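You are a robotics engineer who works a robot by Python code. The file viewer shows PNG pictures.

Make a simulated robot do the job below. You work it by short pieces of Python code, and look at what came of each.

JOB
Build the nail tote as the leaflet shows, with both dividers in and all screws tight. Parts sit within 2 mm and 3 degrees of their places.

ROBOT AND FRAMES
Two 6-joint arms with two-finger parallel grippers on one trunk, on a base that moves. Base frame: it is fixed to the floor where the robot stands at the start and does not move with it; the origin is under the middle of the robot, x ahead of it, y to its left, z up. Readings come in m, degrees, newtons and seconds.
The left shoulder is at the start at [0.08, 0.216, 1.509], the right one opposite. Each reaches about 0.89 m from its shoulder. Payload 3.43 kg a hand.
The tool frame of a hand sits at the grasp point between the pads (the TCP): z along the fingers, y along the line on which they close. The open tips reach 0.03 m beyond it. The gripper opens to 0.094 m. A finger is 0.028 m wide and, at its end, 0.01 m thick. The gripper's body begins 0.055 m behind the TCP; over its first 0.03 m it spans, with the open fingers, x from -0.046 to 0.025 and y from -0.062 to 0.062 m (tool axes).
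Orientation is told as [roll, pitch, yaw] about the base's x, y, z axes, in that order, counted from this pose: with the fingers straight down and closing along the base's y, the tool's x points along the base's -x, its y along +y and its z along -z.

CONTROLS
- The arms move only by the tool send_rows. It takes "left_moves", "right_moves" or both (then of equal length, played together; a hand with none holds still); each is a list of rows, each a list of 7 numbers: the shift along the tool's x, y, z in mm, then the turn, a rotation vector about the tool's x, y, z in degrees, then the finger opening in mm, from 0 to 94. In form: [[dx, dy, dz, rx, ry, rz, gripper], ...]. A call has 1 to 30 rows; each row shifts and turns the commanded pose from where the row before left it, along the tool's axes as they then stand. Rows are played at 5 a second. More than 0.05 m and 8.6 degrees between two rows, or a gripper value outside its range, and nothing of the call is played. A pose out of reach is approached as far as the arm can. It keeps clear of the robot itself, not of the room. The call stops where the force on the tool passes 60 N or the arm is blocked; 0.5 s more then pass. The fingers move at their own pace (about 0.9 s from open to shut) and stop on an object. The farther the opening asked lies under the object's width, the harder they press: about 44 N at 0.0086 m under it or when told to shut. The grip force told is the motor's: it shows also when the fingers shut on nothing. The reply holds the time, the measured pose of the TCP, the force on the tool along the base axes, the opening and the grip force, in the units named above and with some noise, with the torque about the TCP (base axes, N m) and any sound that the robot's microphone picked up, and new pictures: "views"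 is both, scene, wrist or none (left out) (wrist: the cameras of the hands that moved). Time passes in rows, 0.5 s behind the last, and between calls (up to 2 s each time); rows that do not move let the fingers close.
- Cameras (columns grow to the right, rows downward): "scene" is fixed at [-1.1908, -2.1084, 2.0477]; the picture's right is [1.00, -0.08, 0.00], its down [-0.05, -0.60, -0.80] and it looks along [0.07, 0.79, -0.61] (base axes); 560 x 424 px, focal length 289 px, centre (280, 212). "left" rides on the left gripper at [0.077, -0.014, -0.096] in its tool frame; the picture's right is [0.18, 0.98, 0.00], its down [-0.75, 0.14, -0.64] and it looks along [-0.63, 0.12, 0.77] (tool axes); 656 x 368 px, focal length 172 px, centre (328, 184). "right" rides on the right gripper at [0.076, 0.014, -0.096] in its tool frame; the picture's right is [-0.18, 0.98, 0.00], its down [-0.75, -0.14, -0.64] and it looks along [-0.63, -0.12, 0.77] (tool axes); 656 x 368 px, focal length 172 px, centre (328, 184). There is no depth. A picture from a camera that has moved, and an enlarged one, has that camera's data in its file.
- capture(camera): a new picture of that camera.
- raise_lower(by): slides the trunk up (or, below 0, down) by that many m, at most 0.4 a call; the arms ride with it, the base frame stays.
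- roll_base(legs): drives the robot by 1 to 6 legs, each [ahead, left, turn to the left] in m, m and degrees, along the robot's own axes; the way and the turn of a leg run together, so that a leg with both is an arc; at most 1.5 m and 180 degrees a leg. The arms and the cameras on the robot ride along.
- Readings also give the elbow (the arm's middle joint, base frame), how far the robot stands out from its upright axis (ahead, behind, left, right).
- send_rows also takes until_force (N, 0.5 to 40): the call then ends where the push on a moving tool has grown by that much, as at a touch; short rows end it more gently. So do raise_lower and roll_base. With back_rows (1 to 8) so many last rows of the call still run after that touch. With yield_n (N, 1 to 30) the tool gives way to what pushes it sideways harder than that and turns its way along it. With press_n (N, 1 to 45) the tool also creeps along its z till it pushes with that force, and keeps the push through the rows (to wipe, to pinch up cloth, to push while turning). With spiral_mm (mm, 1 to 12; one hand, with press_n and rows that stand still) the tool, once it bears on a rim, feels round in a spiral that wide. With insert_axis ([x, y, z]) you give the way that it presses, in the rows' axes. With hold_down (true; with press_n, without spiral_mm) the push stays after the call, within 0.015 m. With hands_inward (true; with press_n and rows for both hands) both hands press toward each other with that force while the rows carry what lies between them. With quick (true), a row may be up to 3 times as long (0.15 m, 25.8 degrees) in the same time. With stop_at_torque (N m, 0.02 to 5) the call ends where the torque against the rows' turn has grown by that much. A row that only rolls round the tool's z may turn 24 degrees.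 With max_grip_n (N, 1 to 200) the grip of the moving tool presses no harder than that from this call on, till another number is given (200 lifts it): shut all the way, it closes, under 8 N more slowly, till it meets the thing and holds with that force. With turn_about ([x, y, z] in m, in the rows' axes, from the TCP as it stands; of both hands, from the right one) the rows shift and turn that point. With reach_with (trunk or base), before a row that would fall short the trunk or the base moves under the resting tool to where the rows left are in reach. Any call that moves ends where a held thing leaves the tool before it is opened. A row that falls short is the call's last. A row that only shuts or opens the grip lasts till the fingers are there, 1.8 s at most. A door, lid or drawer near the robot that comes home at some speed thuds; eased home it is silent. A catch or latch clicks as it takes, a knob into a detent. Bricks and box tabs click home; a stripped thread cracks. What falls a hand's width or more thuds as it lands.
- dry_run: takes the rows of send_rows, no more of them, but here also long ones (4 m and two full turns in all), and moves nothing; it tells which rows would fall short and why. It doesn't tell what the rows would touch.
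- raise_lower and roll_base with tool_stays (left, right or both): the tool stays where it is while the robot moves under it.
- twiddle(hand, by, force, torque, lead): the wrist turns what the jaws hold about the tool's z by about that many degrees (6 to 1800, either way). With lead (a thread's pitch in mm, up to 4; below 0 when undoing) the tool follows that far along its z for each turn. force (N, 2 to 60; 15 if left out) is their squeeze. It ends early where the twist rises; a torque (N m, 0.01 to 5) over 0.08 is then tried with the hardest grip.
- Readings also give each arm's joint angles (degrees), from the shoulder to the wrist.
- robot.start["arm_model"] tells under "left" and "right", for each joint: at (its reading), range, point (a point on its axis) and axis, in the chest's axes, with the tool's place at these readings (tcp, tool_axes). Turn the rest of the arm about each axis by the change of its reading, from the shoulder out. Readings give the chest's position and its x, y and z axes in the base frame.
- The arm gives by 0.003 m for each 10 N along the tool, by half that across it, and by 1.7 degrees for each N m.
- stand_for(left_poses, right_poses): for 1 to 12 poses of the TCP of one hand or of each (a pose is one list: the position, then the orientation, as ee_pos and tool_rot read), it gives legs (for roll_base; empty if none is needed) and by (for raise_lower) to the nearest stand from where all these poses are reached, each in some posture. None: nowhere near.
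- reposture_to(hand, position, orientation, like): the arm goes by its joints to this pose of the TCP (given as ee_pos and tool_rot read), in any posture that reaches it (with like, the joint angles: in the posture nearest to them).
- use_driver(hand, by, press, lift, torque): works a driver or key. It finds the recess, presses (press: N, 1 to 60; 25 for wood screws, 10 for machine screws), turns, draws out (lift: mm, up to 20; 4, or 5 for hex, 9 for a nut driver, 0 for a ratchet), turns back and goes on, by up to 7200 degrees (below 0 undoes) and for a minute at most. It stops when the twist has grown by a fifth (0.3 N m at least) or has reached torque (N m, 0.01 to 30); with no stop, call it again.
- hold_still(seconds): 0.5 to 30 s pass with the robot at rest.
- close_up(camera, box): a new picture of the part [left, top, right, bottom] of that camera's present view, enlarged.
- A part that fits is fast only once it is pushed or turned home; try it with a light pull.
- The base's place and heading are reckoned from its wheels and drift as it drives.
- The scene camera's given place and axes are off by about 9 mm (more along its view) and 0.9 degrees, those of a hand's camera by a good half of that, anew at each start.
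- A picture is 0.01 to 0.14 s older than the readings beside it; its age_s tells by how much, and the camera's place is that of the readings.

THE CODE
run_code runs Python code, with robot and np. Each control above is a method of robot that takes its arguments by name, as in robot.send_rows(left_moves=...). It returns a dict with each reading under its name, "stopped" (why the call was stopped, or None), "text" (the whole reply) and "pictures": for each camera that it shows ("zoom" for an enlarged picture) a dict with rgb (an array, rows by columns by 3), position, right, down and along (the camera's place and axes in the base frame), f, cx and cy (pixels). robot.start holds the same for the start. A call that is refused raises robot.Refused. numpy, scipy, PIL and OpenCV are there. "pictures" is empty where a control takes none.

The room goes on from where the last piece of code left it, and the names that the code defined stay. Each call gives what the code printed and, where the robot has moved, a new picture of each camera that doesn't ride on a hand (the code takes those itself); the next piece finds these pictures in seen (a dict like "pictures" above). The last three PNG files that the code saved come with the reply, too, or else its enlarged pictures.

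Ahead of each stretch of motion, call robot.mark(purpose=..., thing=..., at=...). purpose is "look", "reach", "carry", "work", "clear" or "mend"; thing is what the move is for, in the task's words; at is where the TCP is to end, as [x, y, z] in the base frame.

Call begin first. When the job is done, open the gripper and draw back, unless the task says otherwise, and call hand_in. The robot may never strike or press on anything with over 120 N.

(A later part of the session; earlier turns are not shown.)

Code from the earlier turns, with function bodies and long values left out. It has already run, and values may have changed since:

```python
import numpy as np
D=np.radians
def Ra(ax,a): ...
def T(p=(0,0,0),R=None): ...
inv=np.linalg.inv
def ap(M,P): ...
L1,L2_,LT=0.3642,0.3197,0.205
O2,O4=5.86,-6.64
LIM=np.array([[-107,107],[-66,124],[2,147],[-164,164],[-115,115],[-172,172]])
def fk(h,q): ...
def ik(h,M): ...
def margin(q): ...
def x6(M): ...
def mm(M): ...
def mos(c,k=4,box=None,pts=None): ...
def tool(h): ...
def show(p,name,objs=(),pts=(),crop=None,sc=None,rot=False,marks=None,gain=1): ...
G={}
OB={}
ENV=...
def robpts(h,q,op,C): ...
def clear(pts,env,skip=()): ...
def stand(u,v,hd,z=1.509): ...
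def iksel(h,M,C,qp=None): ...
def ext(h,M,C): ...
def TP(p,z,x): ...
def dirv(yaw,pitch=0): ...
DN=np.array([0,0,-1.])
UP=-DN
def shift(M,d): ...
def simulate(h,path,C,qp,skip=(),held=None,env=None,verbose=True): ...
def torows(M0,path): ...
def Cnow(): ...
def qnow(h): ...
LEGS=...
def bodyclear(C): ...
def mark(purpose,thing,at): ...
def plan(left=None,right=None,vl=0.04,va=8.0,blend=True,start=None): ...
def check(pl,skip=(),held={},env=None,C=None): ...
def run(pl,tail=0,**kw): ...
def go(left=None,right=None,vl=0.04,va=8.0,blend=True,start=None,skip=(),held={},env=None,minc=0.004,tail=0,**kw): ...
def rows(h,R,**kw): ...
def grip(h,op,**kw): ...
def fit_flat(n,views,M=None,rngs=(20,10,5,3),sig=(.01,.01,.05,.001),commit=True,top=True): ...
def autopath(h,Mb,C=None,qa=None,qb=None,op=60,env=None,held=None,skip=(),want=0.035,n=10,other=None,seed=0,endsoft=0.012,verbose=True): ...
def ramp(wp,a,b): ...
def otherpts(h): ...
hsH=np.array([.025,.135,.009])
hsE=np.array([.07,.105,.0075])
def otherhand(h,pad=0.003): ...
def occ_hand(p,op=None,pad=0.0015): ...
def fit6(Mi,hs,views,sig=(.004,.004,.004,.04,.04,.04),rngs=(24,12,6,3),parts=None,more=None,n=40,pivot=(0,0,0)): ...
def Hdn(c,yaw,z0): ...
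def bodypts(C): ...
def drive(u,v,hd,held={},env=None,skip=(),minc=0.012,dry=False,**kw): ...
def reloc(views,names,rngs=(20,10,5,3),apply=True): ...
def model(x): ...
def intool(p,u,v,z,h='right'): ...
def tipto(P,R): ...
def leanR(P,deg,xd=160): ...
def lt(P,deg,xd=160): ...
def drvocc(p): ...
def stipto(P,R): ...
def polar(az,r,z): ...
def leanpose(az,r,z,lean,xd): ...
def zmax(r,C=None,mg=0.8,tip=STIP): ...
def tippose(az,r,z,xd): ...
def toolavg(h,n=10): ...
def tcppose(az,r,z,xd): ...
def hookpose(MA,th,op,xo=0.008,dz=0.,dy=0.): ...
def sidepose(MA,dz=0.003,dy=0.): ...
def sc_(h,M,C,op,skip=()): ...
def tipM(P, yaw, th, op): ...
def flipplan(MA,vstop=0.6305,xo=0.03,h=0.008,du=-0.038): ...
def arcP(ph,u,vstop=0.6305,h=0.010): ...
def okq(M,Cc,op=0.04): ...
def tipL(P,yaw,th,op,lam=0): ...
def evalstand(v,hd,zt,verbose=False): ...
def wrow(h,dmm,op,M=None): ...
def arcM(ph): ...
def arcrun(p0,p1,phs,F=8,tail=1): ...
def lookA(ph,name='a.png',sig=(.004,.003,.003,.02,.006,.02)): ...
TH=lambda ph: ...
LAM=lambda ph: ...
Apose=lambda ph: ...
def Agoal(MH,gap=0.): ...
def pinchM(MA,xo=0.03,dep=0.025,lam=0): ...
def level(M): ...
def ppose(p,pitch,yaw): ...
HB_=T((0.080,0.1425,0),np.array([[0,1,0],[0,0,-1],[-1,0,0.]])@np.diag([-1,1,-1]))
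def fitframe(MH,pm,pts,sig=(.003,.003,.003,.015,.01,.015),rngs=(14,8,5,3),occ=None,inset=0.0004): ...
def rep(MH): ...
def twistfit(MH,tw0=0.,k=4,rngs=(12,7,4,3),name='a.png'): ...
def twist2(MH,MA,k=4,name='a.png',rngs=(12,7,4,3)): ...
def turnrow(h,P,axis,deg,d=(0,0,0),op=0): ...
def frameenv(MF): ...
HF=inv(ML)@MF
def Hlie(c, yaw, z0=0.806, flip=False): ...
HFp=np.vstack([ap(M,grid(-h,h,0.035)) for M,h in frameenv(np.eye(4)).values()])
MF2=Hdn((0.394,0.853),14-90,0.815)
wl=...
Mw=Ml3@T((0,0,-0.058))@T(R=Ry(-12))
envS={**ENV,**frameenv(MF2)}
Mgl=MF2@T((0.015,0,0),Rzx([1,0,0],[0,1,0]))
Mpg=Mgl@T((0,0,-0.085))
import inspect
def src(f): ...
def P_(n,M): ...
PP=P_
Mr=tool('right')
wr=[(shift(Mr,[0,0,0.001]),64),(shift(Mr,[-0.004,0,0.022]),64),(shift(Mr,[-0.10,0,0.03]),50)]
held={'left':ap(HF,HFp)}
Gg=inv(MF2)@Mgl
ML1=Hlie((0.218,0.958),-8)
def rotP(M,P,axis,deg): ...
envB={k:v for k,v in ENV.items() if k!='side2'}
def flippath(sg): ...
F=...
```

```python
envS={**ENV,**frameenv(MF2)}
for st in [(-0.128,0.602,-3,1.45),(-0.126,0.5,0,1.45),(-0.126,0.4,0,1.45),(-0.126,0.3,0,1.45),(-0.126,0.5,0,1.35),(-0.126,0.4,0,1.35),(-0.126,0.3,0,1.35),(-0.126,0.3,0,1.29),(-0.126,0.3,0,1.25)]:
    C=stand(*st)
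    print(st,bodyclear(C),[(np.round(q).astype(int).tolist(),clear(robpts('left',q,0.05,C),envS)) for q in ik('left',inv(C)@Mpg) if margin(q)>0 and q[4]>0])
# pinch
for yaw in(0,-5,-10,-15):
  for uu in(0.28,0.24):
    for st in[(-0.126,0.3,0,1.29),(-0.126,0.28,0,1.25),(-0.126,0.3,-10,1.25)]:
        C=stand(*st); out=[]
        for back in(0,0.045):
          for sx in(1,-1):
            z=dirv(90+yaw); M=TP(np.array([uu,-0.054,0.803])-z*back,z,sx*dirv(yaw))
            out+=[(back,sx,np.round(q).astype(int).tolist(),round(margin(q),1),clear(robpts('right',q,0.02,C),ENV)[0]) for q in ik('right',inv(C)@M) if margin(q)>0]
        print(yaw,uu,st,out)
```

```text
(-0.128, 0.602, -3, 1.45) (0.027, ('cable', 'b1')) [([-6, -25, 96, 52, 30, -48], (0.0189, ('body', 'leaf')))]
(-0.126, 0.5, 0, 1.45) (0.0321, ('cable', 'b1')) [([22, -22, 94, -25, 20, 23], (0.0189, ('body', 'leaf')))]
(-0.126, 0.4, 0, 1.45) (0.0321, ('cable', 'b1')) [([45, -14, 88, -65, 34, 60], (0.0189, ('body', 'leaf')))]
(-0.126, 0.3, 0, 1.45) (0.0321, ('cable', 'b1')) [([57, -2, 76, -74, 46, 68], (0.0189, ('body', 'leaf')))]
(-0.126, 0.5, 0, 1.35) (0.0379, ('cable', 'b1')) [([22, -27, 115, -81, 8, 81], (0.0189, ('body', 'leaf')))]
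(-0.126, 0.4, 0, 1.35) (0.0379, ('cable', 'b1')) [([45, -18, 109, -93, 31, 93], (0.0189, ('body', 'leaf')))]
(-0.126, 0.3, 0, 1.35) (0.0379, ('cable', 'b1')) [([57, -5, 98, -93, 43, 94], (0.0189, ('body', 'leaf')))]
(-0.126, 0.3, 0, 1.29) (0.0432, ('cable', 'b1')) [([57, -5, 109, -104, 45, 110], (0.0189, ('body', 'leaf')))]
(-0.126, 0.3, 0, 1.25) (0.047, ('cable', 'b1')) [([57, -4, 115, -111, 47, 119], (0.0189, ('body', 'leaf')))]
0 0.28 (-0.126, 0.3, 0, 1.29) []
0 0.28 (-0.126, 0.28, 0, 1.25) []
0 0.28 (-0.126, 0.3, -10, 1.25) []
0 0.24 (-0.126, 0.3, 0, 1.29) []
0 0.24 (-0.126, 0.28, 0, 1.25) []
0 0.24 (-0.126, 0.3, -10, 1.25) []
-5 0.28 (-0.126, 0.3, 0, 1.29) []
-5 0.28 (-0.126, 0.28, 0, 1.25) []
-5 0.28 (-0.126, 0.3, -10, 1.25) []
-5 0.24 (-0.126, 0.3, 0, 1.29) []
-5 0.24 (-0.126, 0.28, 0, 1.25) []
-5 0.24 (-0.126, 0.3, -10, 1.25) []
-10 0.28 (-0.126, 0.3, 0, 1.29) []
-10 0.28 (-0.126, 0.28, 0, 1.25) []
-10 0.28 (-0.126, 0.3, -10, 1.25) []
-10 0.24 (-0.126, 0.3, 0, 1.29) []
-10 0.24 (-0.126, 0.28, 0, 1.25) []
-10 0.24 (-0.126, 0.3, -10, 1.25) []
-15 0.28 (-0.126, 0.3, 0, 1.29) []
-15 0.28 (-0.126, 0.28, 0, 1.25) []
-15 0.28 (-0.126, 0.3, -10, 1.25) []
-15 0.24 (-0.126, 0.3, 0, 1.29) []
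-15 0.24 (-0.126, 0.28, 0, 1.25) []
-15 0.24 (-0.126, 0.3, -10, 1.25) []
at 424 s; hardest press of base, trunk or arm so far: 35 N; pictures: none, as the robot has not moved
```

```python
for az in(80,70,60,50,40):
  for uu in(0.28,0.24):
    for st in[(-0.126,0.3,0,1.29),(-0.126,0.36,0,1.29),(-0.126,0.3,0,1.35),(-0.126,0.42,0,1.25)]:
        C=stand(*st); out=[]
        z=dirv(az); v0=-0.004-0.03*z[1]-0.014*abs(z[0])
        for sx in(1,-1):
            o=[]
            for back in(0,0.05):
                M=TP(np.array([uu,v0,0.803])-z*back,z,sx*dirv(az-90)); s=[q for q in ik('right',inv(C)@M) if margin(q)>0]
                if s: q=max(s,key=margin); o.append((np.round(q).astype(int).tolist(),round(margin(q)),clear(robpts('right',q,0.02,C),ENV,skip=(('fing','b1'),))[0]))
            if len(o)==2: out.append((sx,o))
        if out: print(az,uu,st,out)
```

```text
60 0.28 (-0.126, 0.3, 0, 1.35) [(1, [([53, 15, 41, 77, -109, 144], 6, 0.025), ([60, 21, 31, 71, -113, 138], 2, 0.025)]), (-1, [([53, 15, 41, 77, -109, -36], 6, 0.025), ([60, 21, 31, 71, -113, -42], 2, 0.025)])]
50 0.28 (-0.126, 0.3, 0, 1.29) [(1, [([55, 1, 72, -94, 104, -17], 11, 0.025), ([63, 4, 69, 83, -112, 162], 3, 0.025)]), (-1, [([55, 1, 72, 86, -104, -17], 11, 0.025), ([63, 4, 69, 83, -112, -18], 3, 0.025)])]
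50 0.28 (-0.126, 0.36, 0, 1.29) [(1, [([60, 10, 61, 83, -109, 160], 6, 0.025), ([67, 14, 56, 80, -115, 158], 0, 0.025)]), (-1, [([60, 10, 61, 83, -109, -20], 6, 0.025), ([67, 14, 56, 80, -115, -22], 0, 0.025)])]
50 0.28 (-0.126, 0.3, 0, 1.35) [(1, [([55, 7, 52, 82, -103, 149], 12, 0.025), ([63, 11, 48, 78, -109, 146], 6, 0.025)]), (-1, [([55, 7, 52, 82, -103, -31], 12, 0.025), ([63, 11, 48, 78, -109, -34], 6, 0.025)])]
50 0.24 (-0.126, 0.3, 0, 1.35) [(1, [([61, 3, 57, 79, -108, 149], 7, 0.025), ([69, 7, 52, 74, -115, 146], 0, 0.025)]), (-1, [([61, 3, 57, 79, -108, -31], 7, 0.025), ([69, 7, 52, 74, -115, -34], 0, 0.025)])]
40 0.28 (-0.126, 0.3, 0, 1.29) [(1, [([56, -5, 79, -92, 96, -16], 19, 0.0187), ([65, -3, 77, -94, 105, -17], 10, 0.0244)]), (-1, [([56, -5, 79, 88, -96, -16], 19, 0.0187), ([65, -3, 77, 86, -105, -17], 10, 0.0244)])]
40 0.28 (-0.126, 0.36, 0, 1.29) [(1, [([61, 4, 69, -93, 101, -17], 14, 0.0179), ([69, 6, 67, 84, -108, 162], 7, 0.025)]), (-1, [([61, 4, 69, 87, -101, -17], 14, 0.0179), ([69, 6, 67, 84, -108, -18], 7, 0.025)])]
40 0.28 (-0.126, 0.3, 0, 1.35) [(1, [([56, 1, 61, 87, -95, 151], 20, 0.025), ([65, 2, 59, 83, -103, 150], 12, 0.025)]), (-1, [([56, 1, 61, 87, -95, -29], 20, 0.0204), ([65, 2, 59, 83, -103, -30], 12, 0.025)])]
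40 0.28 (-0.126, 0.42, 0, 1.25) [(1, [([65, 11, 68, -93, 105, -12], 10, -0.0098), ([72, 13, 64, 85, -111, 167], 4, 0.0078)]), (-1, [([65, 11, 68, 87, -105, -12], 10, -0.0098), ([72, 13, 64, 85, -111, -13], 4, 0.0078)])]
40 0.24 (-0.126, 0.3, 0, 1.29) [(1, [([63, -8, 82, -94, 102, -16], 13, 0.0146), ([72, -6, 80, 84, -111, 163], 4, 0.0223)]), (-1, [([63, -8, 82, 86, -102, -16], 13, 0.0146), ([72, -6, 80, 84, -111, -17], 4, 0.0223)])]
40 0.24 (-0.126, 0.36, 0, 1.29) [(1, [([67, 1, 73, 85, -107, 163], 8, 0.014), ([75, 4, 69, 82, -114, 161], 1, 0.0238)]), (-1, [([67, 1, 73, 85, -107, -17], 8, 0.014), ([75, 4, 69, 82, -114, -19], 1, 0.0238)])]
40 0.24 (-0.126, 0.3, 0, 1.35) [(1, [([63, -3, 64, 84, -101, 151], 14, 0.025), ([72, 0, 62, 79, -109, 150], 6, 0.025)]), (-1, [([63, -3, 64, 84, -101, -29], 14, 0.0204), ([72, 0, 62, 79, -109, -30], 6, 0.025)])]
at 424 s; hardest press of base, trunk or arm so far: 35 N; pictures: none, as the robot has not moved
```

```python
Mr=tool('right')
n_=dirv(85.2)
def pushpose(p,yaw,lean=30): n=dirv(90+yaw); return TP(p,n*np.sin(D(lean))+DN*np.cos(D(lean)),n)
Mhov=pushpose((0.30,0.17,0.96),-4.8)
wr=[(shift(Mr,[0,0,0.002]),62),(shift(Mr,[-0.006,0,0.02]),64),(shift(Mr,[-0.085,0,0.025]),64),(Mhov,80)]
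pl=plan(left=wl,right=wr,vl=0.035); S=check(pl,held=held,skip=(('held','side2'),'drv'))
for (M,op) in pl[1]['right']: print(np.round(M[:3,3]*1000,1),round(op,1),mm(inv(Mr)@M)[3:])
```

```text
left 17 rows; margin 10.0 (16, array([  33.,   21.,   47.,   83., -105.,   68.])) max step 17 ext 0.653 clear (0.0225, ('held', 'b2'), 0) end q [  33.   21.   47.   83. -105.   68.]
right 17 rows; margin -1.8 (14, array([  37.,   22.,   78.,   23., -117.,   51.])) max step 15 ext 0.668 clear (0.0182, ('fing', 'blue'), 0) end q [  39.   19.   81.   26. -117.   61.]
   arms apart (0.3152, ('upper', 'upper'), 0)
[489.3 102.8 987. ] 63.5 [0. 0. 0.]
[462.4 102.8 996.6] 64.0 [0. 0. 0.]
[430.4 102.9 998.5] 64.0 [0. 0. 0.]
[409.3 105.4 998.1] 64.6 [-0.85  0.8   3.23]
[399.2 110.3 995.4] 65.8 [-2.72  2.56 10.31]
[390.6 115.5 992.3] 67.0 [-4.58  4.32 17.38]
[382.  120.7 989.2] 68.3 [-6.45  6.08 24.45]
[373.3 125.9 986.1] 69.5 [-8.31  7.84 31.52]
[364.7 131.1 983.1] 70.7 [-10.18   9.59  38.6 ]
[356.1 136.3 980. ] 72.0 [-12.05  11.35  45.67]
[347.4 141.5 976.9] 73.2 [-13.91  13.11  52.74]
[338.8 146.6 973.8] 74.4 [-15.78  14.87  59.81]
[330.2 151.8 970.8] 75.7 [-17.64  16.63  66.88]
[321.6 157.  967.7] 76.9 [-19.51  18.38  73.96]
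[312.9 162.2 964.6] 78.1 [-21.37  20.14  81.03]
[304.3 167.4 961.5] 79.4 [-23.24  21.9   88.1 ]
[300. 170. 960.] 80.0 [-24.17  22.78  91.64]
at 424 s; hardest press of base, trunk or arm so far: 35 N; pictures: none, as the robot has not moved
```

```python
Mhov=pushpose((0.305,0.19,0.95),-4.8,lean=14)
for st in [(-0.128,0.602,-3,1.45),(-0.126,0.5,-2,1.45),(-0.126,0.4,-1,1.45),(-0.126,0.3,0,1.45)]:
    C=stand(*st); q=iksel('right',Mhov,C,np.array([37,22,78,10,-110,60.])); print(st,np.round(q),clear(robpts('right',q,0.09,C),ENV))
C=stand(-0.126,0.3,0,1.35)
def tipcorner(P,yaw,lean=30): # lowest fingertip corner at P
    M=pushpose((0,0,0),yaw,lean); return shift(M,np.array(P)-ap(M,[-0.014,0,0.03]))
e0=np.array([0.2874,0.243,0.801])
path=[(shift(Mhov,[0,0,-0.1]),90),(tipcorner(e0+n_*0.012+[0,0,0.012],-4.8),90)]+[(tipcorner(e0-n_*d,-4.8),90) for d in np.linspace(-0.012,0.14,6)]
q=np.array([0,10,78,10,-110,90.])
for M,op in path:
    q=iksel('right',M,C,q); print(np.round(M[:3,3],3),np.round(q),clear(robpts('right',q,0.09,C),ENV,skip=(('fing','b1'),)))
```

```text
(-0.128, 0.602, -3, 1.45) [  31.   13.   92.   13. -111.   65.] (0.0508, ('cam', 'leaf'))
(-0.126, 0.5, -2, 1.45) [  20.    5.  102.   14. -110.   78.] (0.0508, ('cam', 'leaf'))
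(-0.126, 0.4, -1, 1.45) [   6.    0.  107.   15. -108.   92.] (0.0508, ('cam', 'leaf'))
(-0.126, 0.3, 0, 1.45) [  -9.    0.  108.   14. -104.  108.] (0.0508, ('cam', 'leaf'))
[0.305 0.19  0.85 ] [  -9.    0.  108.   14. -104.  108.] (0.0598, ('cam', 'leaf'))
[0.288 0.252 0.846] [-11.  -4. 107.  29. -94. 111.] (0.0278, ('cam', 'leaf'))
[0.288 0.252 0.834] [-11.  -4. 105.  29. -92. 110.] (0.0303, ('cam', 'leaf'))
[0.286 0.222 0.834] [ -6.  -5. 106.  29. -94. 105.] (0.0575, ('cam', 'leaf'))
[0.283 0.192 0.834] [ -1.  -6. 107.  30. -97. 101.] (0.0586, ('body', 'b1'))
[0.281 0.161 0.834] [   5.   -6.  107.   30. -100.   96.] (0.0586, ('body', 'b1'))
[0.278 0.131 0.834] [  10.   -6.  107.   31. -102.   91.] (0.0586, ('body', 'b1'))
[0.275 0.101 0.834] [  15.   -5.  106.   31. -105.   87.] (0.0586, ('body', 'b1'))
at 424 s; hardest press of base, trunk or arm so far: 35 N; pictures: none, as the robot has not moved
```

```python
mark('clear','electric driver in its holder',Mr)
grip('right',64)
Mr=tool('right')
wr=[(shift(Mr,[-0.004,0,0.018]),64),(shift(Mr,[-0.08,0,0.022]),64),(Mhov,90)]
mark('carry','frame of handle and ends',wl[-1])
go(left=wl,right=wr,vl=0.035,held=held,skip=(('held','side2'),'drv'))
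pr_=mos('right',4); show(pr_,'r.png',objs=['bottom','holder']); pl_=mos('left',4); MFn=tool('left')@HF; show(pl_,'l.png',objs=['side2',(MFn,hsH),(MFn@HB_,hsE)])
PP('MF',MFn)
```

```text
t 424.3 stopped: None | chest z 1.4499
   right tcp [499.3 102.5 972.6] F [-0.6  0.1  0.2] Tq [0.01 0.01 0.02] w 64.2 g 0.1 q [ 24.  54.  26.   0. -80. -26.]
left 16 rows; margin 10.0 (15, array([  33.,   21.,   47.,   83., -105.,   68.])) max step 18 ext 0.653 clear (0.0225, ('held', 'b2'), 0) end q [  33.   21.   47.   83. -105.   68.]
right 16 rows; margin 3.8 (13, array([  30.,   16.,   88.,   11., -111.,   53.])) max step 17 ext 0.670 clear (0.0183, ('fing', 'blue'), 0) end q [  31.   13.   92.   13. -111.   65.]
   arms apart (0.3152, ('upper', 'upper'), 0)
t 428.0 stopped: None | chest z 1.4489
   left tcp [398.1 842.  973.2] F [ 0.6  0.1 -5.8] Tq [-0.16  0.32 -0.02] w 54.3 g 44.1 q [  33.   21.   48.   84. -105.   69.]
   right tcp [304.3 191.7 951.7] F [ 0.4  0.2 -0.1] Tq [ 0.03 -0.03  0.02] w 89.0 g 0.0 q [  31.   13.   92.   13. -112.   65.]
MF p [394.  854.4 974.1] x [ 0.97   0.241 -0.009] y [-0.008 -0.007 -1.   ] z [-0.241  0.97  -0.005]
at 428 s; hardest press of base, trunk or arm so far: 35 N; pictures: scene, r.png, l.png
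```

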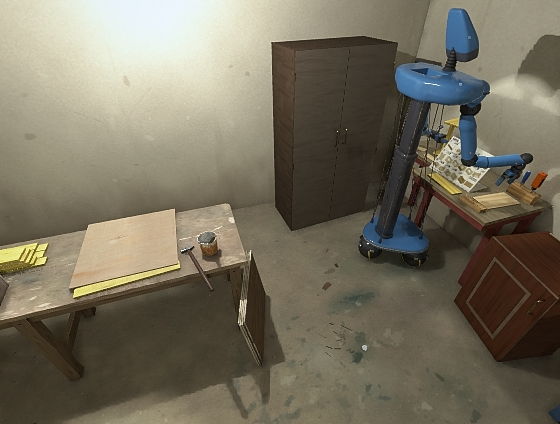

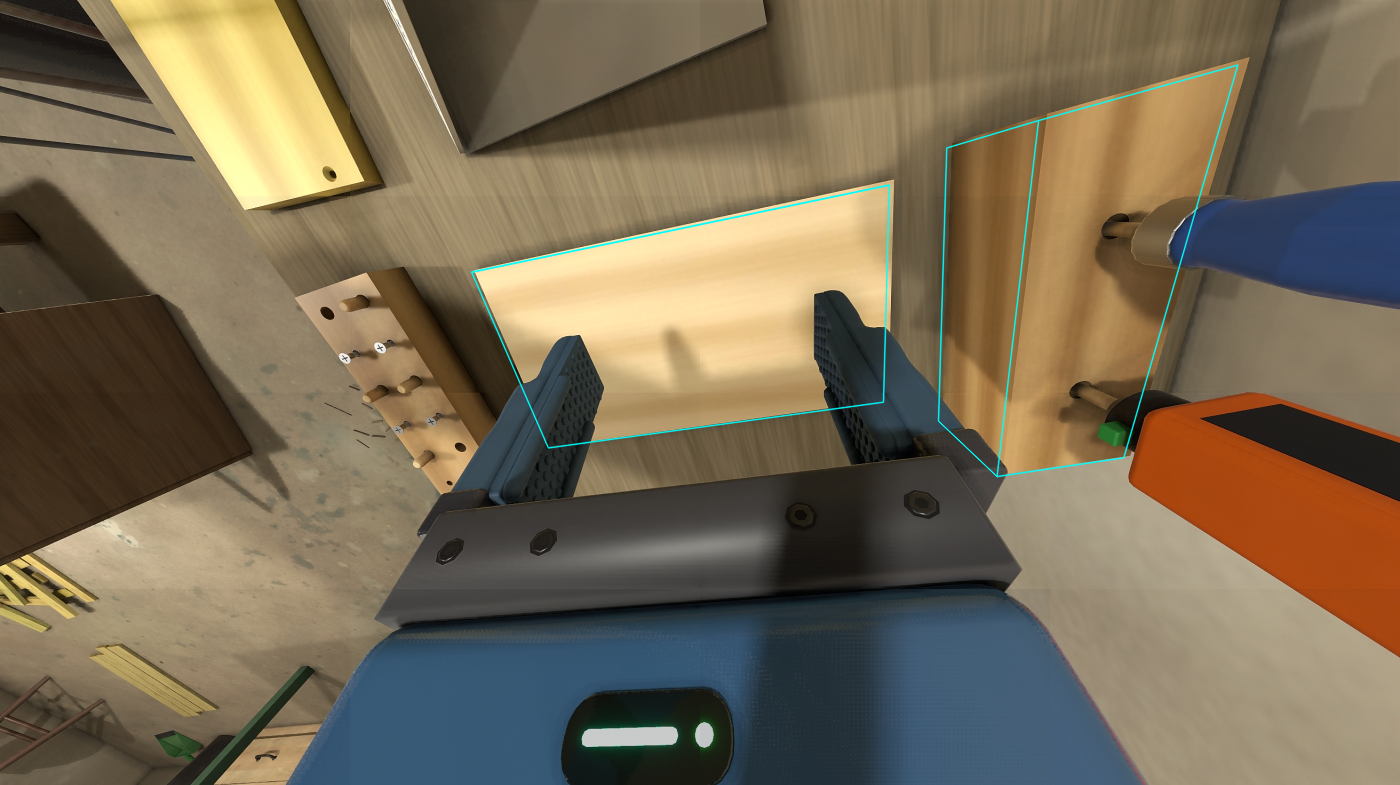

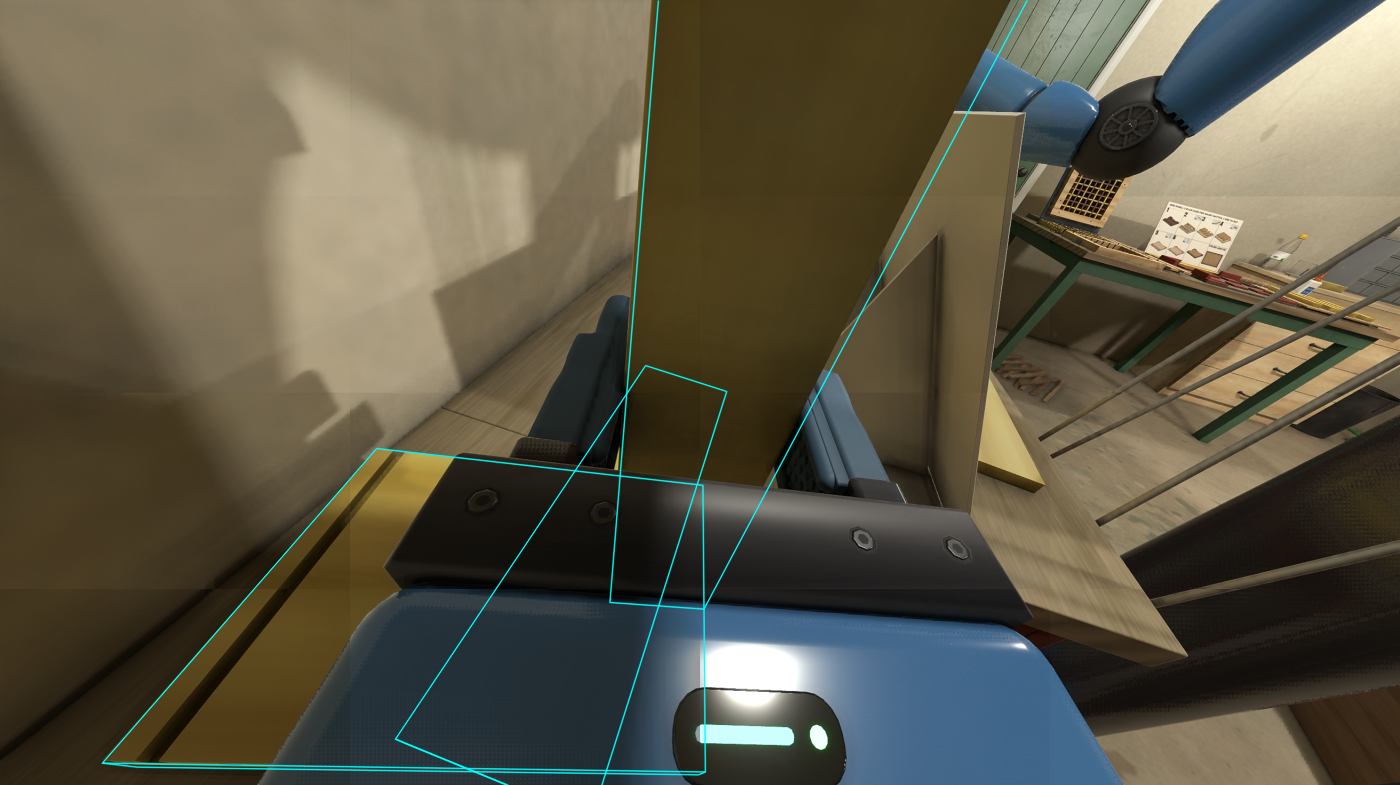

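```python
mark('carry','frame of handle and ends',shift(tool('left'),[0,0,-0.009]))
rows('left',[wrow('left',(0,0,-6),0),wrow('left',(0,0,-3),0),wrow('left',(0,0,-2),0),wrow('left',(0,0,-2),0)],until_force=6)
MFn=tool('left')@HF; PP('MF',MFn)
envS={**ENV,**frameenv(MFn)}
Mwait=shift(Mpg,[-0.012,0.022,0]); C=Cnow()
qa=iksel('left',Mw,C,qnow('left')); qb=[q for q in ik('left',inv(C)@Mwait) if margin(q)>0 and q[4]>0][0]; print(np.round(qa),np.round(qb))
wp=autopath('left',Mwait,qa=qa,qb=qb,op=60,env=envS,n=12,want=0.025)
pl=plan(left=[(Mw,70)]+ramp(wp,70,50),vl=0.035,va=7); G['op']['left']=70; pl=plan(left=[(Mw,70)]+ramp(wp,70,50),vl=0.035,va=7); G['op']['left']=0
S=check(pl,env=envS)
for q,(M,op) in zip(S['left']['qs'],pl[1]['left']): print(np.round(q),np.round(M[:3,3],3),clear(robpts('left',q,op/1000,C),envS))
```

```text
t 429.3 stopped: stopped in row 4 (left hand): the force on the tool changed by as much as was asked; the commanded pose now lies on the row's line, as far along as the tool got | chest z 1.4489
   left tcp [399.4 842.4 965.4] F [-0.3  1.2 -3.9] Tq [-0.17  0.3  -0.03] w 54.3 g 43.8 q [  33.   22.   45.   83. -105.   66.]
   > stopped in row 4 (left hand): the force on the tool changed by as much as was asked; the commanded pose now lies on the row's line, as far along as the tool got
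MF p [395.3 854.8 966.3] x [0.97  0.243 0.002] y [ 0.003 -0.002 -1.   ] z [-0.243  0.97  -0.003]
[  40.   21.   54.   71. -108.   70.] [  1. -27.  97.  39.  25. -36.]
autopath cost 0.649 [ 25. -17.  29.   9. -22.  -5.   1.   6.  -8.  -2.   4.   6.] ends 0.005 0.023
left 29 rows; margin 7.6 (1, array([  39.,   21.,   53.,   73., -107.,   69.])) max step 8 ext 0.652 clear (0.0095, ('fing', 'H'), 0) end q [  1. -27.  97.  39.  25. -36.]
   arms apart (0.3021, ('upper', 'upper'), 18)
[  35.   22.   48.   79. -106.   67.] [0.395 0.858 0.965] (0.0095, ('fing', 'H'))
[  39.   21.   53.   73. -107.   69.] [0.387 0.886 0.964] (0.0095, ('fing', 'H'))
[  41.   19.   57.   71. -105.   67.] [0.381 0.904 0.957] (0.0125, ('fing', 'H'))
[  43.   16.   61.   70. -102.   64.] [0.378 0.914 0.946] (0.0177, ('fing', 'H'))
[ 45.  13.  65.  69. -98.  60.] [0.373 0.922 0.938] (0.0247, ('fing', 'H'))
[ 46.  10.  69.  69. -94.  55.] [0.367 0.929 0.93 ] (0.0315, ('fing', 'H'))
[ 47.   7.  73.  68. -91.  51.] [0.36  0.933 0.925] (0.0376, ('fing', 'H'))
[ 48.   3.  77.  68. -87.  46.] [0.353 0.935 0.921] (0.0424, ('fing', 'H'))
[ 49.  -0.  82.  67. -84.  41.] [0.345 0.934 0.92 ] (0.0446, ('fing', 'B'))
[ 49.  -4.  86.  67. -80.  36.] [0.337 0.93  0.92 ] (0.0442, ('fing', 'B'))
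[ 49.  -8.  90.  66. -77.  31.] [0.329 0.925 0.922] (0.0469, ('fing', 'B'))
[ 48. -11.  95.  66. -73.  26.] [0.321 0.918 0.926] (0.0427, ('fing', 'H'))
[ 47. -14.  98.  65. -70.  21.] [0.314 0.911 0.93 ] (0.036, ('fing', 'H'))
[ 46. -18. 102.  64. -66.  16.] [0.307 0.903 0.936] (0.0316, ('fing', 'H'))
[ 45. -21. 105.  64. -62.  11.] [0.301 0.896 0.942] (0.0323, ('fing', 'H'))
[ 43. -24. 108.  63. -58.   6.] [0.296 0.89  0.948] (0.0357, ('fing', 'H'))
[ 41. -26. 111.  62. -53.   1.] [0.291 0.884 0.953] (0.0384, ('fing', 'H'))
[ 38. -28. 113.  61. -48.  -4.] [0.288 0.88  0.957] (0.0398, ('fing', 'H'))
[ 36. -30. 114.  59. -43.  -9.] [0.285 0.877 0.961] (0.0415, ('fing', 'H'))
[ 33. -31. 115.  58. -37. -13.] [0.284 0.876 0.963] (0.0426, ('fing', 'H'))
[ 29. -32. 115.  56. -31. -17.] [0.284 0.876 0.963] (0.0428, ('fing', 'H'))
[ 26. -33. 114.  54. -24. -20.] [0.286 0.876 0.963] (0.0417, ('fing', 'H'))
[ 22. -33. 113.  52. -17. -23.] [0.289 0.878 0.961] (0.0391, ('fing', 'H'))
[ 18. -32. 111.  49.  -9. -25.] [0.292 0.878 0.96 ] (0.0357, ('fing', 'H'))
[ 14. -32. 108.  48.  -2. -29.] [0.297 0.877 0.959] (0.0315, ('fing', 'H'))
[ 11. -31. 105.  48.   6. -34.] [0.302 0.875 0.959] (0.0275, ('fing', 'H'))
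[  7. -30. 102.  43.  14. -33.] [0.307 0.869 0.961] (0.0254, ('fing', 'H'))
[  3. -28.  99.  40.  22. -35.] [0.312 0.862 0.964] (0.0238, ('fing', 'H'))
[  1. -27.  97.  39.  25. -36.] [0.314 0.858 0.965] (0.023, ('fing', 'H'))
at 429 s; hardest press of base, trunk or arm so far: 35 N; pictures: scene
```

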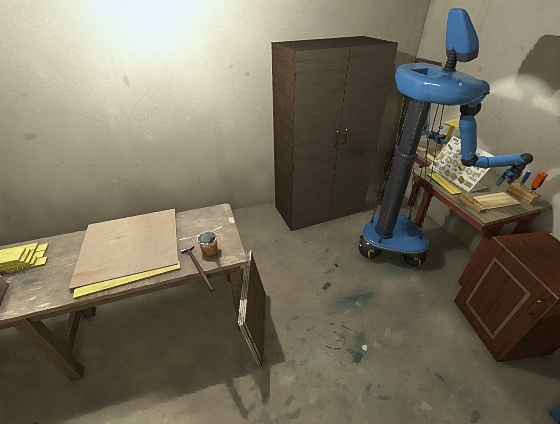

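```python
mark('reach','handle (new grip)',Mwait)
rows('left',[wrow('left',(0,0,-0.8),0),[0,0,0,0,0,0,74]])
go(left=[(Mw,74)]+ramp(wp,74,50),vl=0.035,va=7,env=envS)
pl_=mos('left',4); show(pl_,'l.png',objs=['side2','div1','div2',(MFn,hsH),(MFn@HB_,hsE)])
```

```text
t 429.9 stopped: None | chest z 1.4489
   left tcp [398.9 841.3 965.3] F [-0.  -0.1  0. ] Tq [ 0.    0.02 -0.01] w 74.3 g 0.0 q [  33.   22.   45.   83. -105.   66.]
left 29 rows; margin 7.8 (1, array([  38.,   21.,   53.,   73., -107.,   70.])) max step 29 ext 0.652 clear (0.0113, ('fing', 'H'), 1) end q [  1. -27.  97.  40.  26. -37.]
   arms apart (0.3026, ('upper', 'upper'), 18)
t 433.2 stopped: None | chest z 1.4491
   left tcp [314.4 915.3 928.7] F [ 1.4 -0.9 -0.1] Tq [0.   0.   0.04] w 62.8 g 0.0 q [ 47. -13.  97.  65. -71.  23.]
   > left hand out of reach, approached as far as the arm can: row 13 (row 13: the arm would meet the robot's body; short by 0.003 m and 2.0 degrees)
at 433 s; hardest press of base, trunk or arm so far: 35 N; pictures: scene, l.png
```

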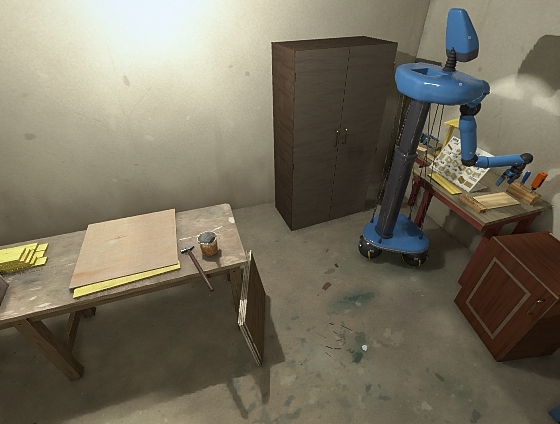

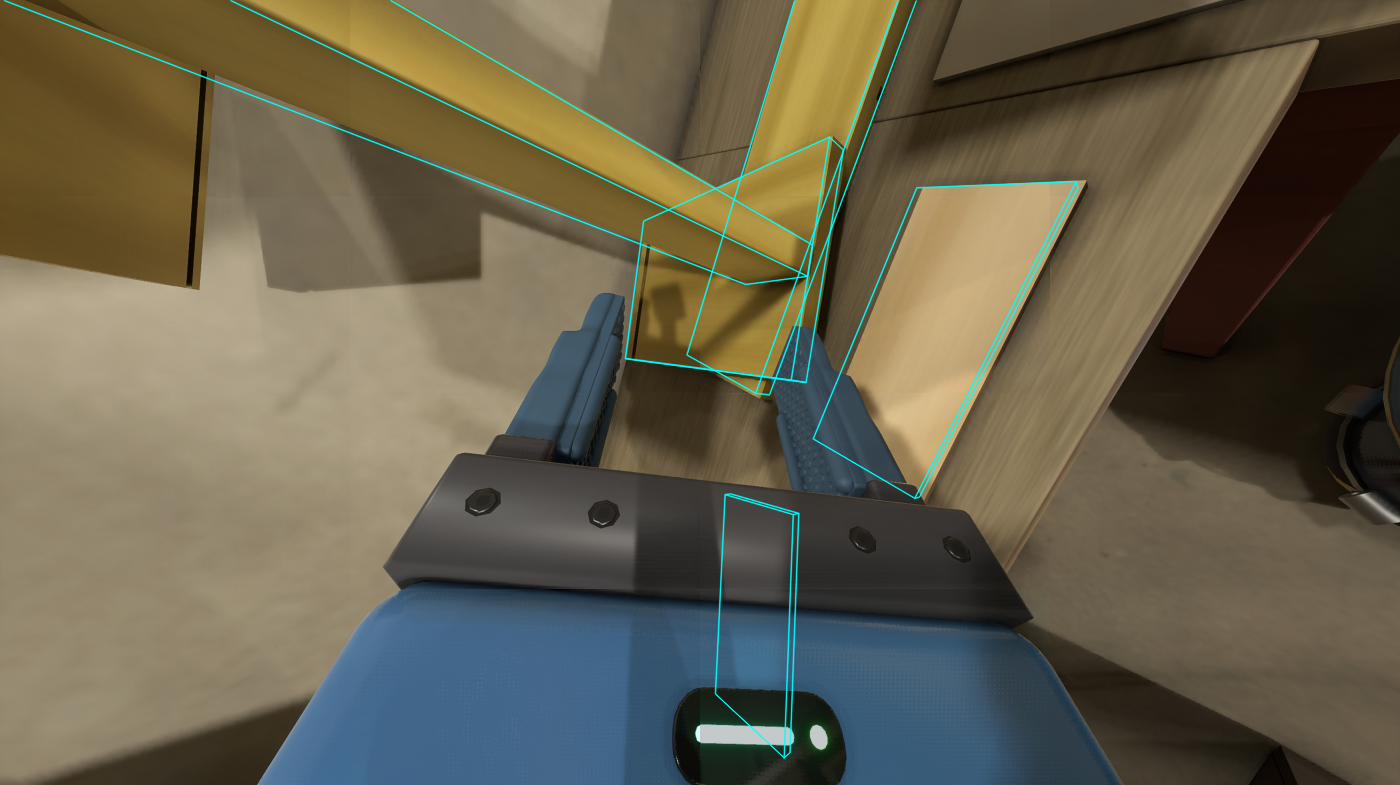

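```python
C=Cnow(); Ml=tool('left'); q0=qnow('left')
def dry(h,Ms,op=50):
    return robot.dry_run(**{h+'_moves':torows(tool(h),[(M,op) for M in Ms])})
def qpath(h,qs,n=3):
    out=[];qa=qnow(h)
    for qb in qs:
        out+=[C@fk(h,qa+(np.array(qb)-qa)*t)[3] for t in np.linspace(0,1,n+1)[1:]]; qa=np.array(qb,float)
    return out
r=dry('left',qpath('left',[[20,10,90,60,-60,20],[20,-30,100,60,-60,20]],8)); print(r['text']); print(r.keys())
```

```text
left hand would fall short: row 16 (row 16: the arm would meet the robot's body; short by 0.03 m and 2.0 degrees; the last pose is in reach with the trunk moved by 0.05 m; with reach_with the robot looks for a place from which the rows are in reach)
dict_keys(['stopped', 'text', 'left hand would fall short', 'pictures'])
at 433 s; hardest press of base, trunk or arm so far: 35 N; pictures: scene
```

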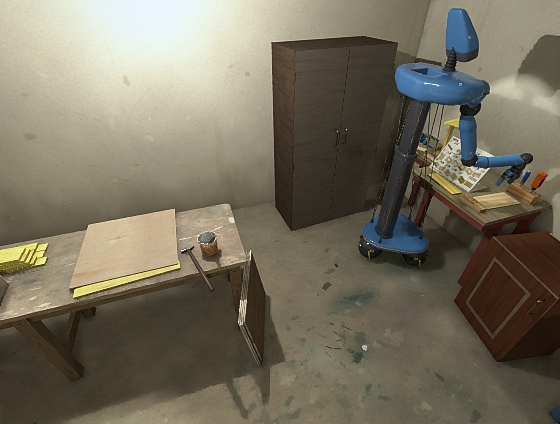

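```python
import re
def limit(q1,q3=100,h='left'):
    q2s=np.arange(10,-46,-2.5)
    Ms=qpath(h,[[q1,10,q3,60,-60,20]],6)+[C@fk(h,[q1,a,q3,60,-60,20])[3] for a in q2s[1:]]
    t=dry(h,Ms)['text']; m=re.search(r'row (\d+)',t)
    return (None if not m else (q2s[int(m.group(1))-6] if int(m.group(1))>6 else 'early')),t[:130]
for q1 in(-60,-40,-20,-10,0,10,20,30,45,60,75,90):
    print(q1,[limit(q1,q3)[0] for q3 in(60,100)])
```

```text
-60 ['early', 'early']
-40 [np.float64(-12.5), np.float64(-27.5)]
-20 [np.float64(-20.0), np.float64(-35.0)]
-10 [np.float64(-22.5), np.float64(-37.5)]
0 [np.float64(-22.5), np.float64(-40.0)]
10 [np.float64(-25.0), np.float64(-42.5)]
20 [np.float64(-25.0), np.float64(-27.5)]
30 [np.float64(-20.0), np.float64(-20.0)]
45 [np.float64(-15.0), np.float64(-15.0)]
60 [np.float64(-15.0), np.float64(-15.0)]
75 [np.float64(-15.0), np.float64(-15.0)]
90 [np.float64(-15.0), np.float64(-15.0)]
at 433 s; hardest press of base, trunk or arm so far: 35 N; pictures: scene
```

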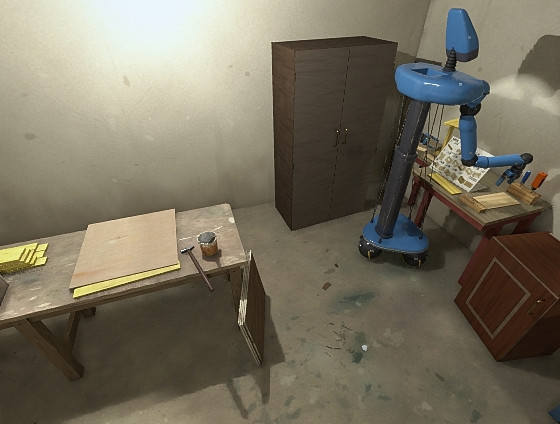

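```python
_margin0=lambda q: float(np.min(np.minimum(q-LIM[:,0],LIM[:,1]-q)))
def ely(q): return 0.2156+L1*np.sin(D(q[1]+O2))*np.sin(D(q[0]))
def margin(q): return min(_margin0(q),(ely(q)-0.178)*400)
def pitched(M,deg): return T(M[:3,3],Ra(np.cross(M[:3,2],UP),deg)@M[:3,:3])
for pit,zz in((0,0.965),(10,0.965),(15,0.965),(20,0.965),(15,0.95)):
    Mt=pitched(Mwait,pit); Mt[2,3]=zz; print('pitch',pit,zz)
    for st in [(-0.128,0.602,-3,1.449),(-0.126,0.55,-2.5,1.449),(-0.126,0.5,-2,1.449),(-0.126,0.45,-1.5,1.449),(-0.126,0.4,-1,1.449),(-0.126,0.3,0,1.449),(-0.126,0.3,0,1.35)]:
        Cs=stand(*st); q=[q for q in ik('left',inv(Cs)@Mt) if abs(q[0])<100 and q[4]>0][0]
        print('   ',st,np.round(q),round(ely(q),3),clear(robpts('left',q,0.05,Cs),envS))
```

```text
pitch 0 0.965
    (-0.128, 0.602, -3, 1.449) [  1. -27.  97.  39.  25. -36.] 0.213 (0.023, ('fing', 'H'))
    (-0.126, 0.55, -2.5, 1.449) [ 20. -26.  96.  -9.  20.   8.] 0.173 (0.023, ('fing', 'H'))
    (-0.126, 0.5, -2, 1.449) [ 34. -23.  95. -45.  26.  42.] 0.155 (0.023, ('fing', 'H'))
    (-0.126, 0.45, -1.5, 1.449) [ 44. -19.  91. -62.  33.  58.] 0.16 (0.023, ('fing', 'H'))
    (-0.126, 0.4, -1, 1.449) [ 52. -13.  87. -70.  40.  65.] 0.18 (0.023, ('fing', 'H'))
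    (-0.126, 0.3, 0, 1.449) [ 61.   0.  74. -76.  49.  69.] 0.25 (0.023, ('fing', 'H'))
    (-0.126, 0.3, 0, 1.35) [ 61.  -3.  96. -93.  47.  94.] 0.229 (0.023, ('fing', 'H'))
pitch 10 0.965
    (-0.128, 0.602, -3, 1.449) [  2. -24.  88.  25.  39. -22.] 0.213 (0.0211, ('fing', 'H'))
    (-0.126, 0.55, -2.5, 1.449) [ 19. -23.  87.  -5.  36.   5.] 0.18 (0.0211, ('fing', 'H'))
    (-0.126, 0.5, -2, 1.449) [ 34. -20.  85. -28.  39.  26.] 0.167 (0.0211, ('fing', 'H'))
    (-0.126, 0.45, -1.5, 1.449) [ 44. -15.  82. -43.  44.  39.] 0.173 (0.0211, ('fing', 'H'))
    (-0.126, 0.4, -1, 1.449) [ 52. -10.  77. -52.  48.  47.] 0.195 (0.0211, ('fing', 'H'))
    (-0.126, 0.3, 0, 1.449) [ 61.   4.  63. -59.  57.  53.] 0.268 (0.0211, ('fing', 'H'))
    (-0.126, 0.3, 0, 1.35) [ 61.  -2.  89. -73.  49.  76.] 0.235 (0.0211, ('fing', 'H'))
pitch 15 0.965
    (-0.128, 0.602, -3, 1.449) [  2. -22.  83.  20.  46. -18.] 0.212 (0.0204, ('fing', 'H'))
    (-0.126, 0.55, -2.5, 1.449) [ 19. -21.  82.  -4.  44.   4.] 0.184 (0.0204, ('fing', 'H'))
    (-0.126, 0.5, -2, 1.449) [ 33. -18.  80. -23.  46.  21.] 0.174 (0.0204, ('fing', 'H'))
    (-0.126, 0.45, -1.5, 1.449) [ 44. -13.  77. -36.  50.  33.] 0.183 (0.0204, ('fing', 'H'))
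    (-0.126, 0.4, -1, 1.449) [ 51.  -8.  72. -45.  54.  41.] 0.206 (0.0204, ('fing', 'H'))
    (-0.126, 0.3, 0, 1.449) [ 60.   6.  56. -52.  62.  46.] 0.281 (0.0204, ('fing', 'H'))
    (-0.126, 0.3, 0, 1.35) [ 60.  -1.  84. -64.  51.  68.] 0.24 (0.0204, ('fing', 'H'))
pitch 20 0.965
    (-0.128, 0.602, -3, 1.449) [  2. -19.  77.  17.  54. -15.] 0.212 (0.02, ('fing', 'H'))
    (-0.126, 0.55, -2.5, 1.449) [ 19. -18.  77.  -3.  52.   3.] 0.189 (0.02, ('fing', 'H'))
    (-0.126, 0.5, -2, 1.449) [ 33. -15.  74. -20.  53.  18.] 0.183 (0.02, ('fing', 'H'))
    (-0.126, 0.45, -1.5, 1.449) [ 43. -11.  71. -31.  57.  28.] 0.194 (0.02, ('fing', 'H'))
    (-0.126, 0.4, -1, 1.449) [ 50.  -5.  66. -39.  60.  35.] 0.218 (0.02, ('fing', 'H'))
    (-0.126, 0.3, 0, 1.449) [ 60.   9.  48. -46.  68.  40.] 0.298 (0.02, ('fing', 'H'))
    (-0.126, 0.3, 0, 1.35) [ 60.  -0.  80. -56.  54.  60.] 0.248 (0.02, ('fing', 'H'))
pitch 15 0.95
    (-0.128, 0.602, -3, 1.449) [  2. -20.  78.  19.  49. -17.] 0.213 (0.0171, ('cam', 'b2'))
    (-0.126, 0.55, -2.5, 1.449) [ 19. -19.  78.  -4.  47.   3.] 0.187 (0.0171, ('cam', 'b2'))
    (-0.126, 0.5, -2, 1.449) [ 33. -16.  76. -22.  49.  20.] 0.179 (0.0171, ('cam', 'b2'))
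    (-0.126, 0.45, -1.5, 1.449) [ 44. -12.  72. -35.  52.  31.] 0.189 (0.0171, ('cam', 'b2'))
    (-0.126, 0.4, -1, 1.449) [ 51.  -6.  67. -43.  56.  38.] 0.213 (0.0171, ('cam', 'b2'))
    (-0.126, 0.3, 0, 1.449) [ 60.   8.  50. -51.  64.  43.] 0.293 (0.0171, ('cam', 'b2'))
    (-0.126, 0.3, 0, 1.35) [ 60.  -1.  81. -62.  52.  64.] 0.244 (0.0171, ('cam', 'b2'))
at 433 s; hardest press of base, trunk or arm so far: 35 N; pictures: none, as the robot has not moved
```

```python
Mwait2=pitched(Mwait,24); Mwait2[2,3]=0.968; C=Cnow()
qb=[q for q in ik('left',inv(C)@Mwait2) if margin(q)>0 and q[4]>0][0]; print(np.round(qb))
wp=autopath('left',Mwait2,qb=qb,op=56,env=envS,n=12,want=0.022)
pl=plan(left=ramp(wp,62,50),vl=0.035,va=7); S=check(pl,env=envS)
for q,(M,op) in zip(S['left']['qs'],pl[1]['left']): print(np.round(q),round(ely(q),3),np.round(M[:3,3],3),clear(robpts('left',q,op/1000,C),envS))
print(robot.dry_run(left_moves=torows(pl[0]['left'],pl[1]['left']))['text'])
```

```text
[  2. -18.  74.  16.  60. -14.]
autopath cost 0.590 [  9.   5.   1.  36. -29.  -2.   4.   6. -11.  -7.  -3.   4.] ends 0.041 0.020
left 22 rows; margin 4.0 (8, array([ 24., -16.,  92.,  72., -12.,  -6.])) max step 18 ext 0.589 clear (0.0071, ('fing', 'H'), 19) end q [  2. -18.  74.  16.  60. -14.]
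   arms apart (0.314, ('upper', 'upper'), 8)
[ 48. -11.  93.  66. -70.  22.] 0.19 [0.323 0.926 0.919] (0.045, ('fing', 'B'))
[ 48.  -7.  86.  68. -67.  20.] 0.21 [0.343 0.946 0.902] (0.028, ('fing', 'B'))
[ 45.  -6.  82.  72. -59.  15.] 0.216 [0.364 0.954 0.896] (0.0235, ('fing', 'B'))
[ 42.  -7.  82.  75. -51.  10.] 0.212 [0.377 0.951 0.898] (0.0236, ('fing', 'B'))
[ 38.  -9.  85.  76. -43.   6.] 0.204 [0.383 0.944 0.902] (0.0263, ('fing', 'B'))
[ 34. -11.  87.  76. -35.   2.] 0.197 [0.384 0.937 0.906] (0.029, ('fing', 'B'))
[ 31. -13.  89.  75. -27.  -1.] 0.192 [0.381 0.933 0.909] (0.0308, ('fing', 'B'))
[ 27. -15.  91.  74. -19.  -4.] 0.189 [0.377 0.93  0.911] (0.0325, ('fing', 'B'))
[ 24. -16.  92.  72. -12.  -6.] 0.188 [0.371 0.93  0.912] (0.0348, ('fing', 'B'))
[ 21. -18.  92.  69.  -5.  -8.] 0.188 [0.364 0.931 0.913] (0.0348, ('body', 'H'))
[ 19. -19.  92.  51.   1.   5.] 0.189 [0.358 0.933 0.915] (0.037, ('body', 'H'))
[ 17. -19.  92.  61.   7. -10.] 0.191 [0.352 0.934 0.917] (0.0394, ('fing', 'H'))
[ 15. -20.  91.  57.  13. -10.] 0.194 [0.346 0.935 0.921] (0.0398, ('fing', 'H'))
[ 13. -20.  90.  52.  19. -11.] 0.196 [0.342 0.935 0.925] (0.0394, ('fing', 'H'))
[ 11. -20.  88.  49.  25. -13.] 0.199 [0.337 0.934 0.929] (0.0388, ('fing', 'H'))
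[  9. -20.  86.  43.  31. -12.] 0.201 [0.334 0.929 0.935] (0.036, ('fing', 'H'))
[  8. -20.  84.  38.  36. -12.] 0.204 [0.331 0.921 0.941] (0.03, ('fing', 'H'))
[  6. -19.  82.  34.  42. -14.] 0.206 [0.328 0.913 0.948] (0.0251, ('fing', 'H'))
[  5. -19.  80.  29.  47. -13.] 0.208 [0.324 0.9   0.954] (0.0199, ('fing', 'H'))
[  4. -18.  77.  23.  52. -13.] 0.211 [0.32  0.883 0.959] (0.0071, ('fing', 'H'))
[  3. -18.  75.  18.  57. -14.] 0.212 [0.316 0.866 0.965] (0.0153, ('fing', 'H'))
[  2. -18.  74.  16.  60. -14.] 0.213 [0.314 0.858 0.968] (0.0199, ('fing', 'H'))
every row is in reach
at 433 s; hardest press of base, trunk or arm so far: 35 N; pictures: scene
```

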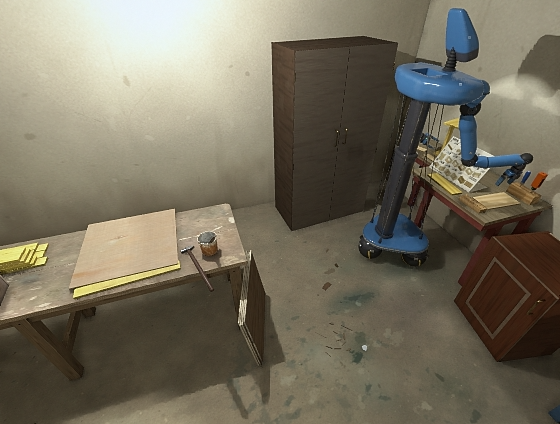

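```python
wp2=[shift(M,[-0.011*np.clip((i-6)/4,0,1),0,-0.004*np.clip((i-6)/4,0,1)]) for i,M in enumerate(wp)]
Mwait2=wp2[-1]
for st in [(-0.128,0.602,-3,1.449),(-0.126,0.55,-2.5,1.449),(-0.126,0.52,-2,1.449),(-0.126,0.5,-2,1.449),(-0.126,0.47,-1.5,1.449),(-0.126,0.4,-1,1.449),(-0.126,0.3,0,1.449),(-0.126,0.3,0,1.35)]:
    Cs=stand(*st); q=[q for q in ik('left',inv(Cs)@Mwait2) if abs(q[0])<100 and q[4]>0][0]
    print('   ',st,np.round(q),round(ely(q),3),round(ext('left',Mwait2,Cs),3),clear(robpts('left',q,0.05,Cs),envS))
mark('reach','handle (new grip)',Mwait2)
go(left=ramp(wp2,60,50),vl=0.035,va=7,env=envS,minc=0.012)
pl_=mos('left',4); show(pl_,'l.png',objs=['side2','div1','div2',(MFn,hsH),(MFn@HB_,hsE)])
```

```text
(-0.128, 0.602, -3, 1.449) [  3. -19.  73.  15.  61. -13.] 0.212 0.59 (0.0196, ('cam', 'b2'))
    (-0.126, 0.55, -2.5, 1.449) [ 20. -17.  73.  -4.  59.   4.] 0.19 0.592 (0.0196, ('cam', 'b2'))
    (-0.126, 0.52, -2, 1.449) [ 29. -16.  71. -13.  60.  12.] 0.186 0.596 (0.0196, ('cam', 'b2'))
    (-0.126, 0.5, -2, 1.449) [ 34. -14.  70. -19.  60.  17.] 0.186 0.599 (0.0196, ('cam', 'b2'))
    (-0.126, 0.47, -1.5, 1.449) [ 40. -12.  68. -25.  62.  23.] 0.192 0.605 (0.0196, ('cam', 'b2'))
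    (-0.126, 0.4, -1, 1.449) [ 51.  -4.  61. -36.  67.  33.] 0.225 0.624 (0.0196, ('cam', 'b2'))
    (-0.126, 0.3, 0, 1.449) [ 61.  12.  41. -43.  75.  37.] 0.312 0.663 (0.0196, ('cam', 'b2'))
    (-0.126, 0.3, 0, 1.35) [ 61.   0.  77. -51.  59.  56.] 0.251 0.58 (0.0196, ('cam', 'b2'))
left 22 rows; margin 3.7 (9, array([ 22., -18.,  93.,  73.,  -6., -12.])) max step 48 ext 0.590 clear (0.018, ('fing', 'H'), 19) end q [  2. -19.  73.  15.  61. -14.]
   arms apart (0.3139, ('upper', 'upper'), 8)
Traceback (most recent call last):
  File "code197", line 7, in <module>
    go(left=ramp(wp2,60,50),vl=0.035,va=7,env=envS,minc=0.012)
    ~~^^^^^^^^^^^^^^^^^^^^^^^^^^^^^^^^^^^^^^^^^^^^^^^^^^^^^^^^
RuntimeError: plan not safe
at 433 s; hardest press of base, trunk or arm so far: 35 N; pictures: none, as the robot has not moved
```

```python
from scipy.interpolate import CubicSpline
def jplan(h,qs,op0,op1,vl=0.035,va=7.,C=None,Mend=None):
    C=Cnow() if C is None else C; qs=np.array(qs,float); cs=CubicSpline(np.linspace(0,1,len(qs)),qs,bc_type='natural')
    ts=np.linspace(0,1,200); Ms=[C@fk(h,cs(t))[3] for t in ts]; c=[0]
    for a,b in zip(Ms,Ms[1:]): v=x6(inv(a)@b); c.append(c[-1]+max(np.linalg.norm(v[:3])/vl,np.degrees(np.linalg.norm(v[3:]))/va))
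    best=None
    for N in range(int(np.ceil(c[-1]+1)),int(np.ceil(c[-1]+1))+3):
        w=np.ones(N); w[0]=w[-1]=0.5; tt=np.interp(np.cumsum(w)/w.sum()*c[-1],c,ts); sc=min(np.abs(cs(tt)[:,4]).min(),3)
        if best is None or sc>best[0]+0.3: best=(sc,tt)
    P=[(C@fk(h,cs(t))[3],op0+(op1-op0)*t) for t in best[1]]
    return ({h:tool(h)},{h:P})
def qs_of(h,Ms,C=None,q0=None):
    C=Cnow() if C is None else C; q=iksel(h,tool(h),C,qnow(h)) if q0 is None else q0; out=[q]
    for M in Ms: q=iksel(h,M,C,q); out.append(q)
    return np.array(out)
def safe(S,minc=0.004,step=45): return all(S.values()) and not any(s['margin']<-0.3 or s['clear'][0]<minc or s['step']>step for s in S.values())
qs=qs_of('left',wp2); print(np.round(qs))
pl=jplan('left',qs,62,50); S=check(pl,env=envS)
assert safe(S,0.012)
mark('reach','handle (new grip)',Mwait2); run(pl)
pl_=mos('left',4); show(pl_,'l.png',objs=['side2','div1','div2',(MFn,hsH),(MFn@HB_,hsE)])
```

```text
[[ 48. -14.  97.  65. -71.  23.]
 [ 48. -10.  90.  67. -69.  21.]
 [ 48.  -6.  84.  69. -67.  19.]
 [ 47.  -5.  81.  71. -62.  16.]
 [ 44.  -5.  81.  74. -56.  12.]
 [ 40.  -8.  83.  76. -46.   8.]
 [ 34. -11.  87.  76. -35.   2.]
 [ 28. -14.  90.  74. -21.  -3.]
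 [ 22. -18.  92.  72.  -6. -10.]
 [ 16. -20.  92.  56.  10.  -6.]
 [ 11. -21.  88.  46.  27. -11.]
 [  7. -20.  81.  31.  44. -12.]
 [  2. -19.  73.  15.  61. -14.]]
left 23 rows; margin 3.7 (9, array([ 23., -17.,  92.,  73.,  -8., -10.])) max step 8 ext 0.590 clear (0.0172, ('fing', 'H'), 20) end q [  2. -19.  73.  15.  61. -14.]
   arms apart (0.3139, ('upper', 'upper'), 9)
t 438.8 stopped: None | chest z 1.4491
   left tcp [302.5 857.5 963.2] F [0.7 0.  0.3] Tq [-0.02 -0.01  0.02] w 50.8 g 0.1 q [  2. -18.  73.  16.  61. -14.]
at 439 s; hardest press of base, trunk or arm so far: 35 N; pictures: scene, l.png
```

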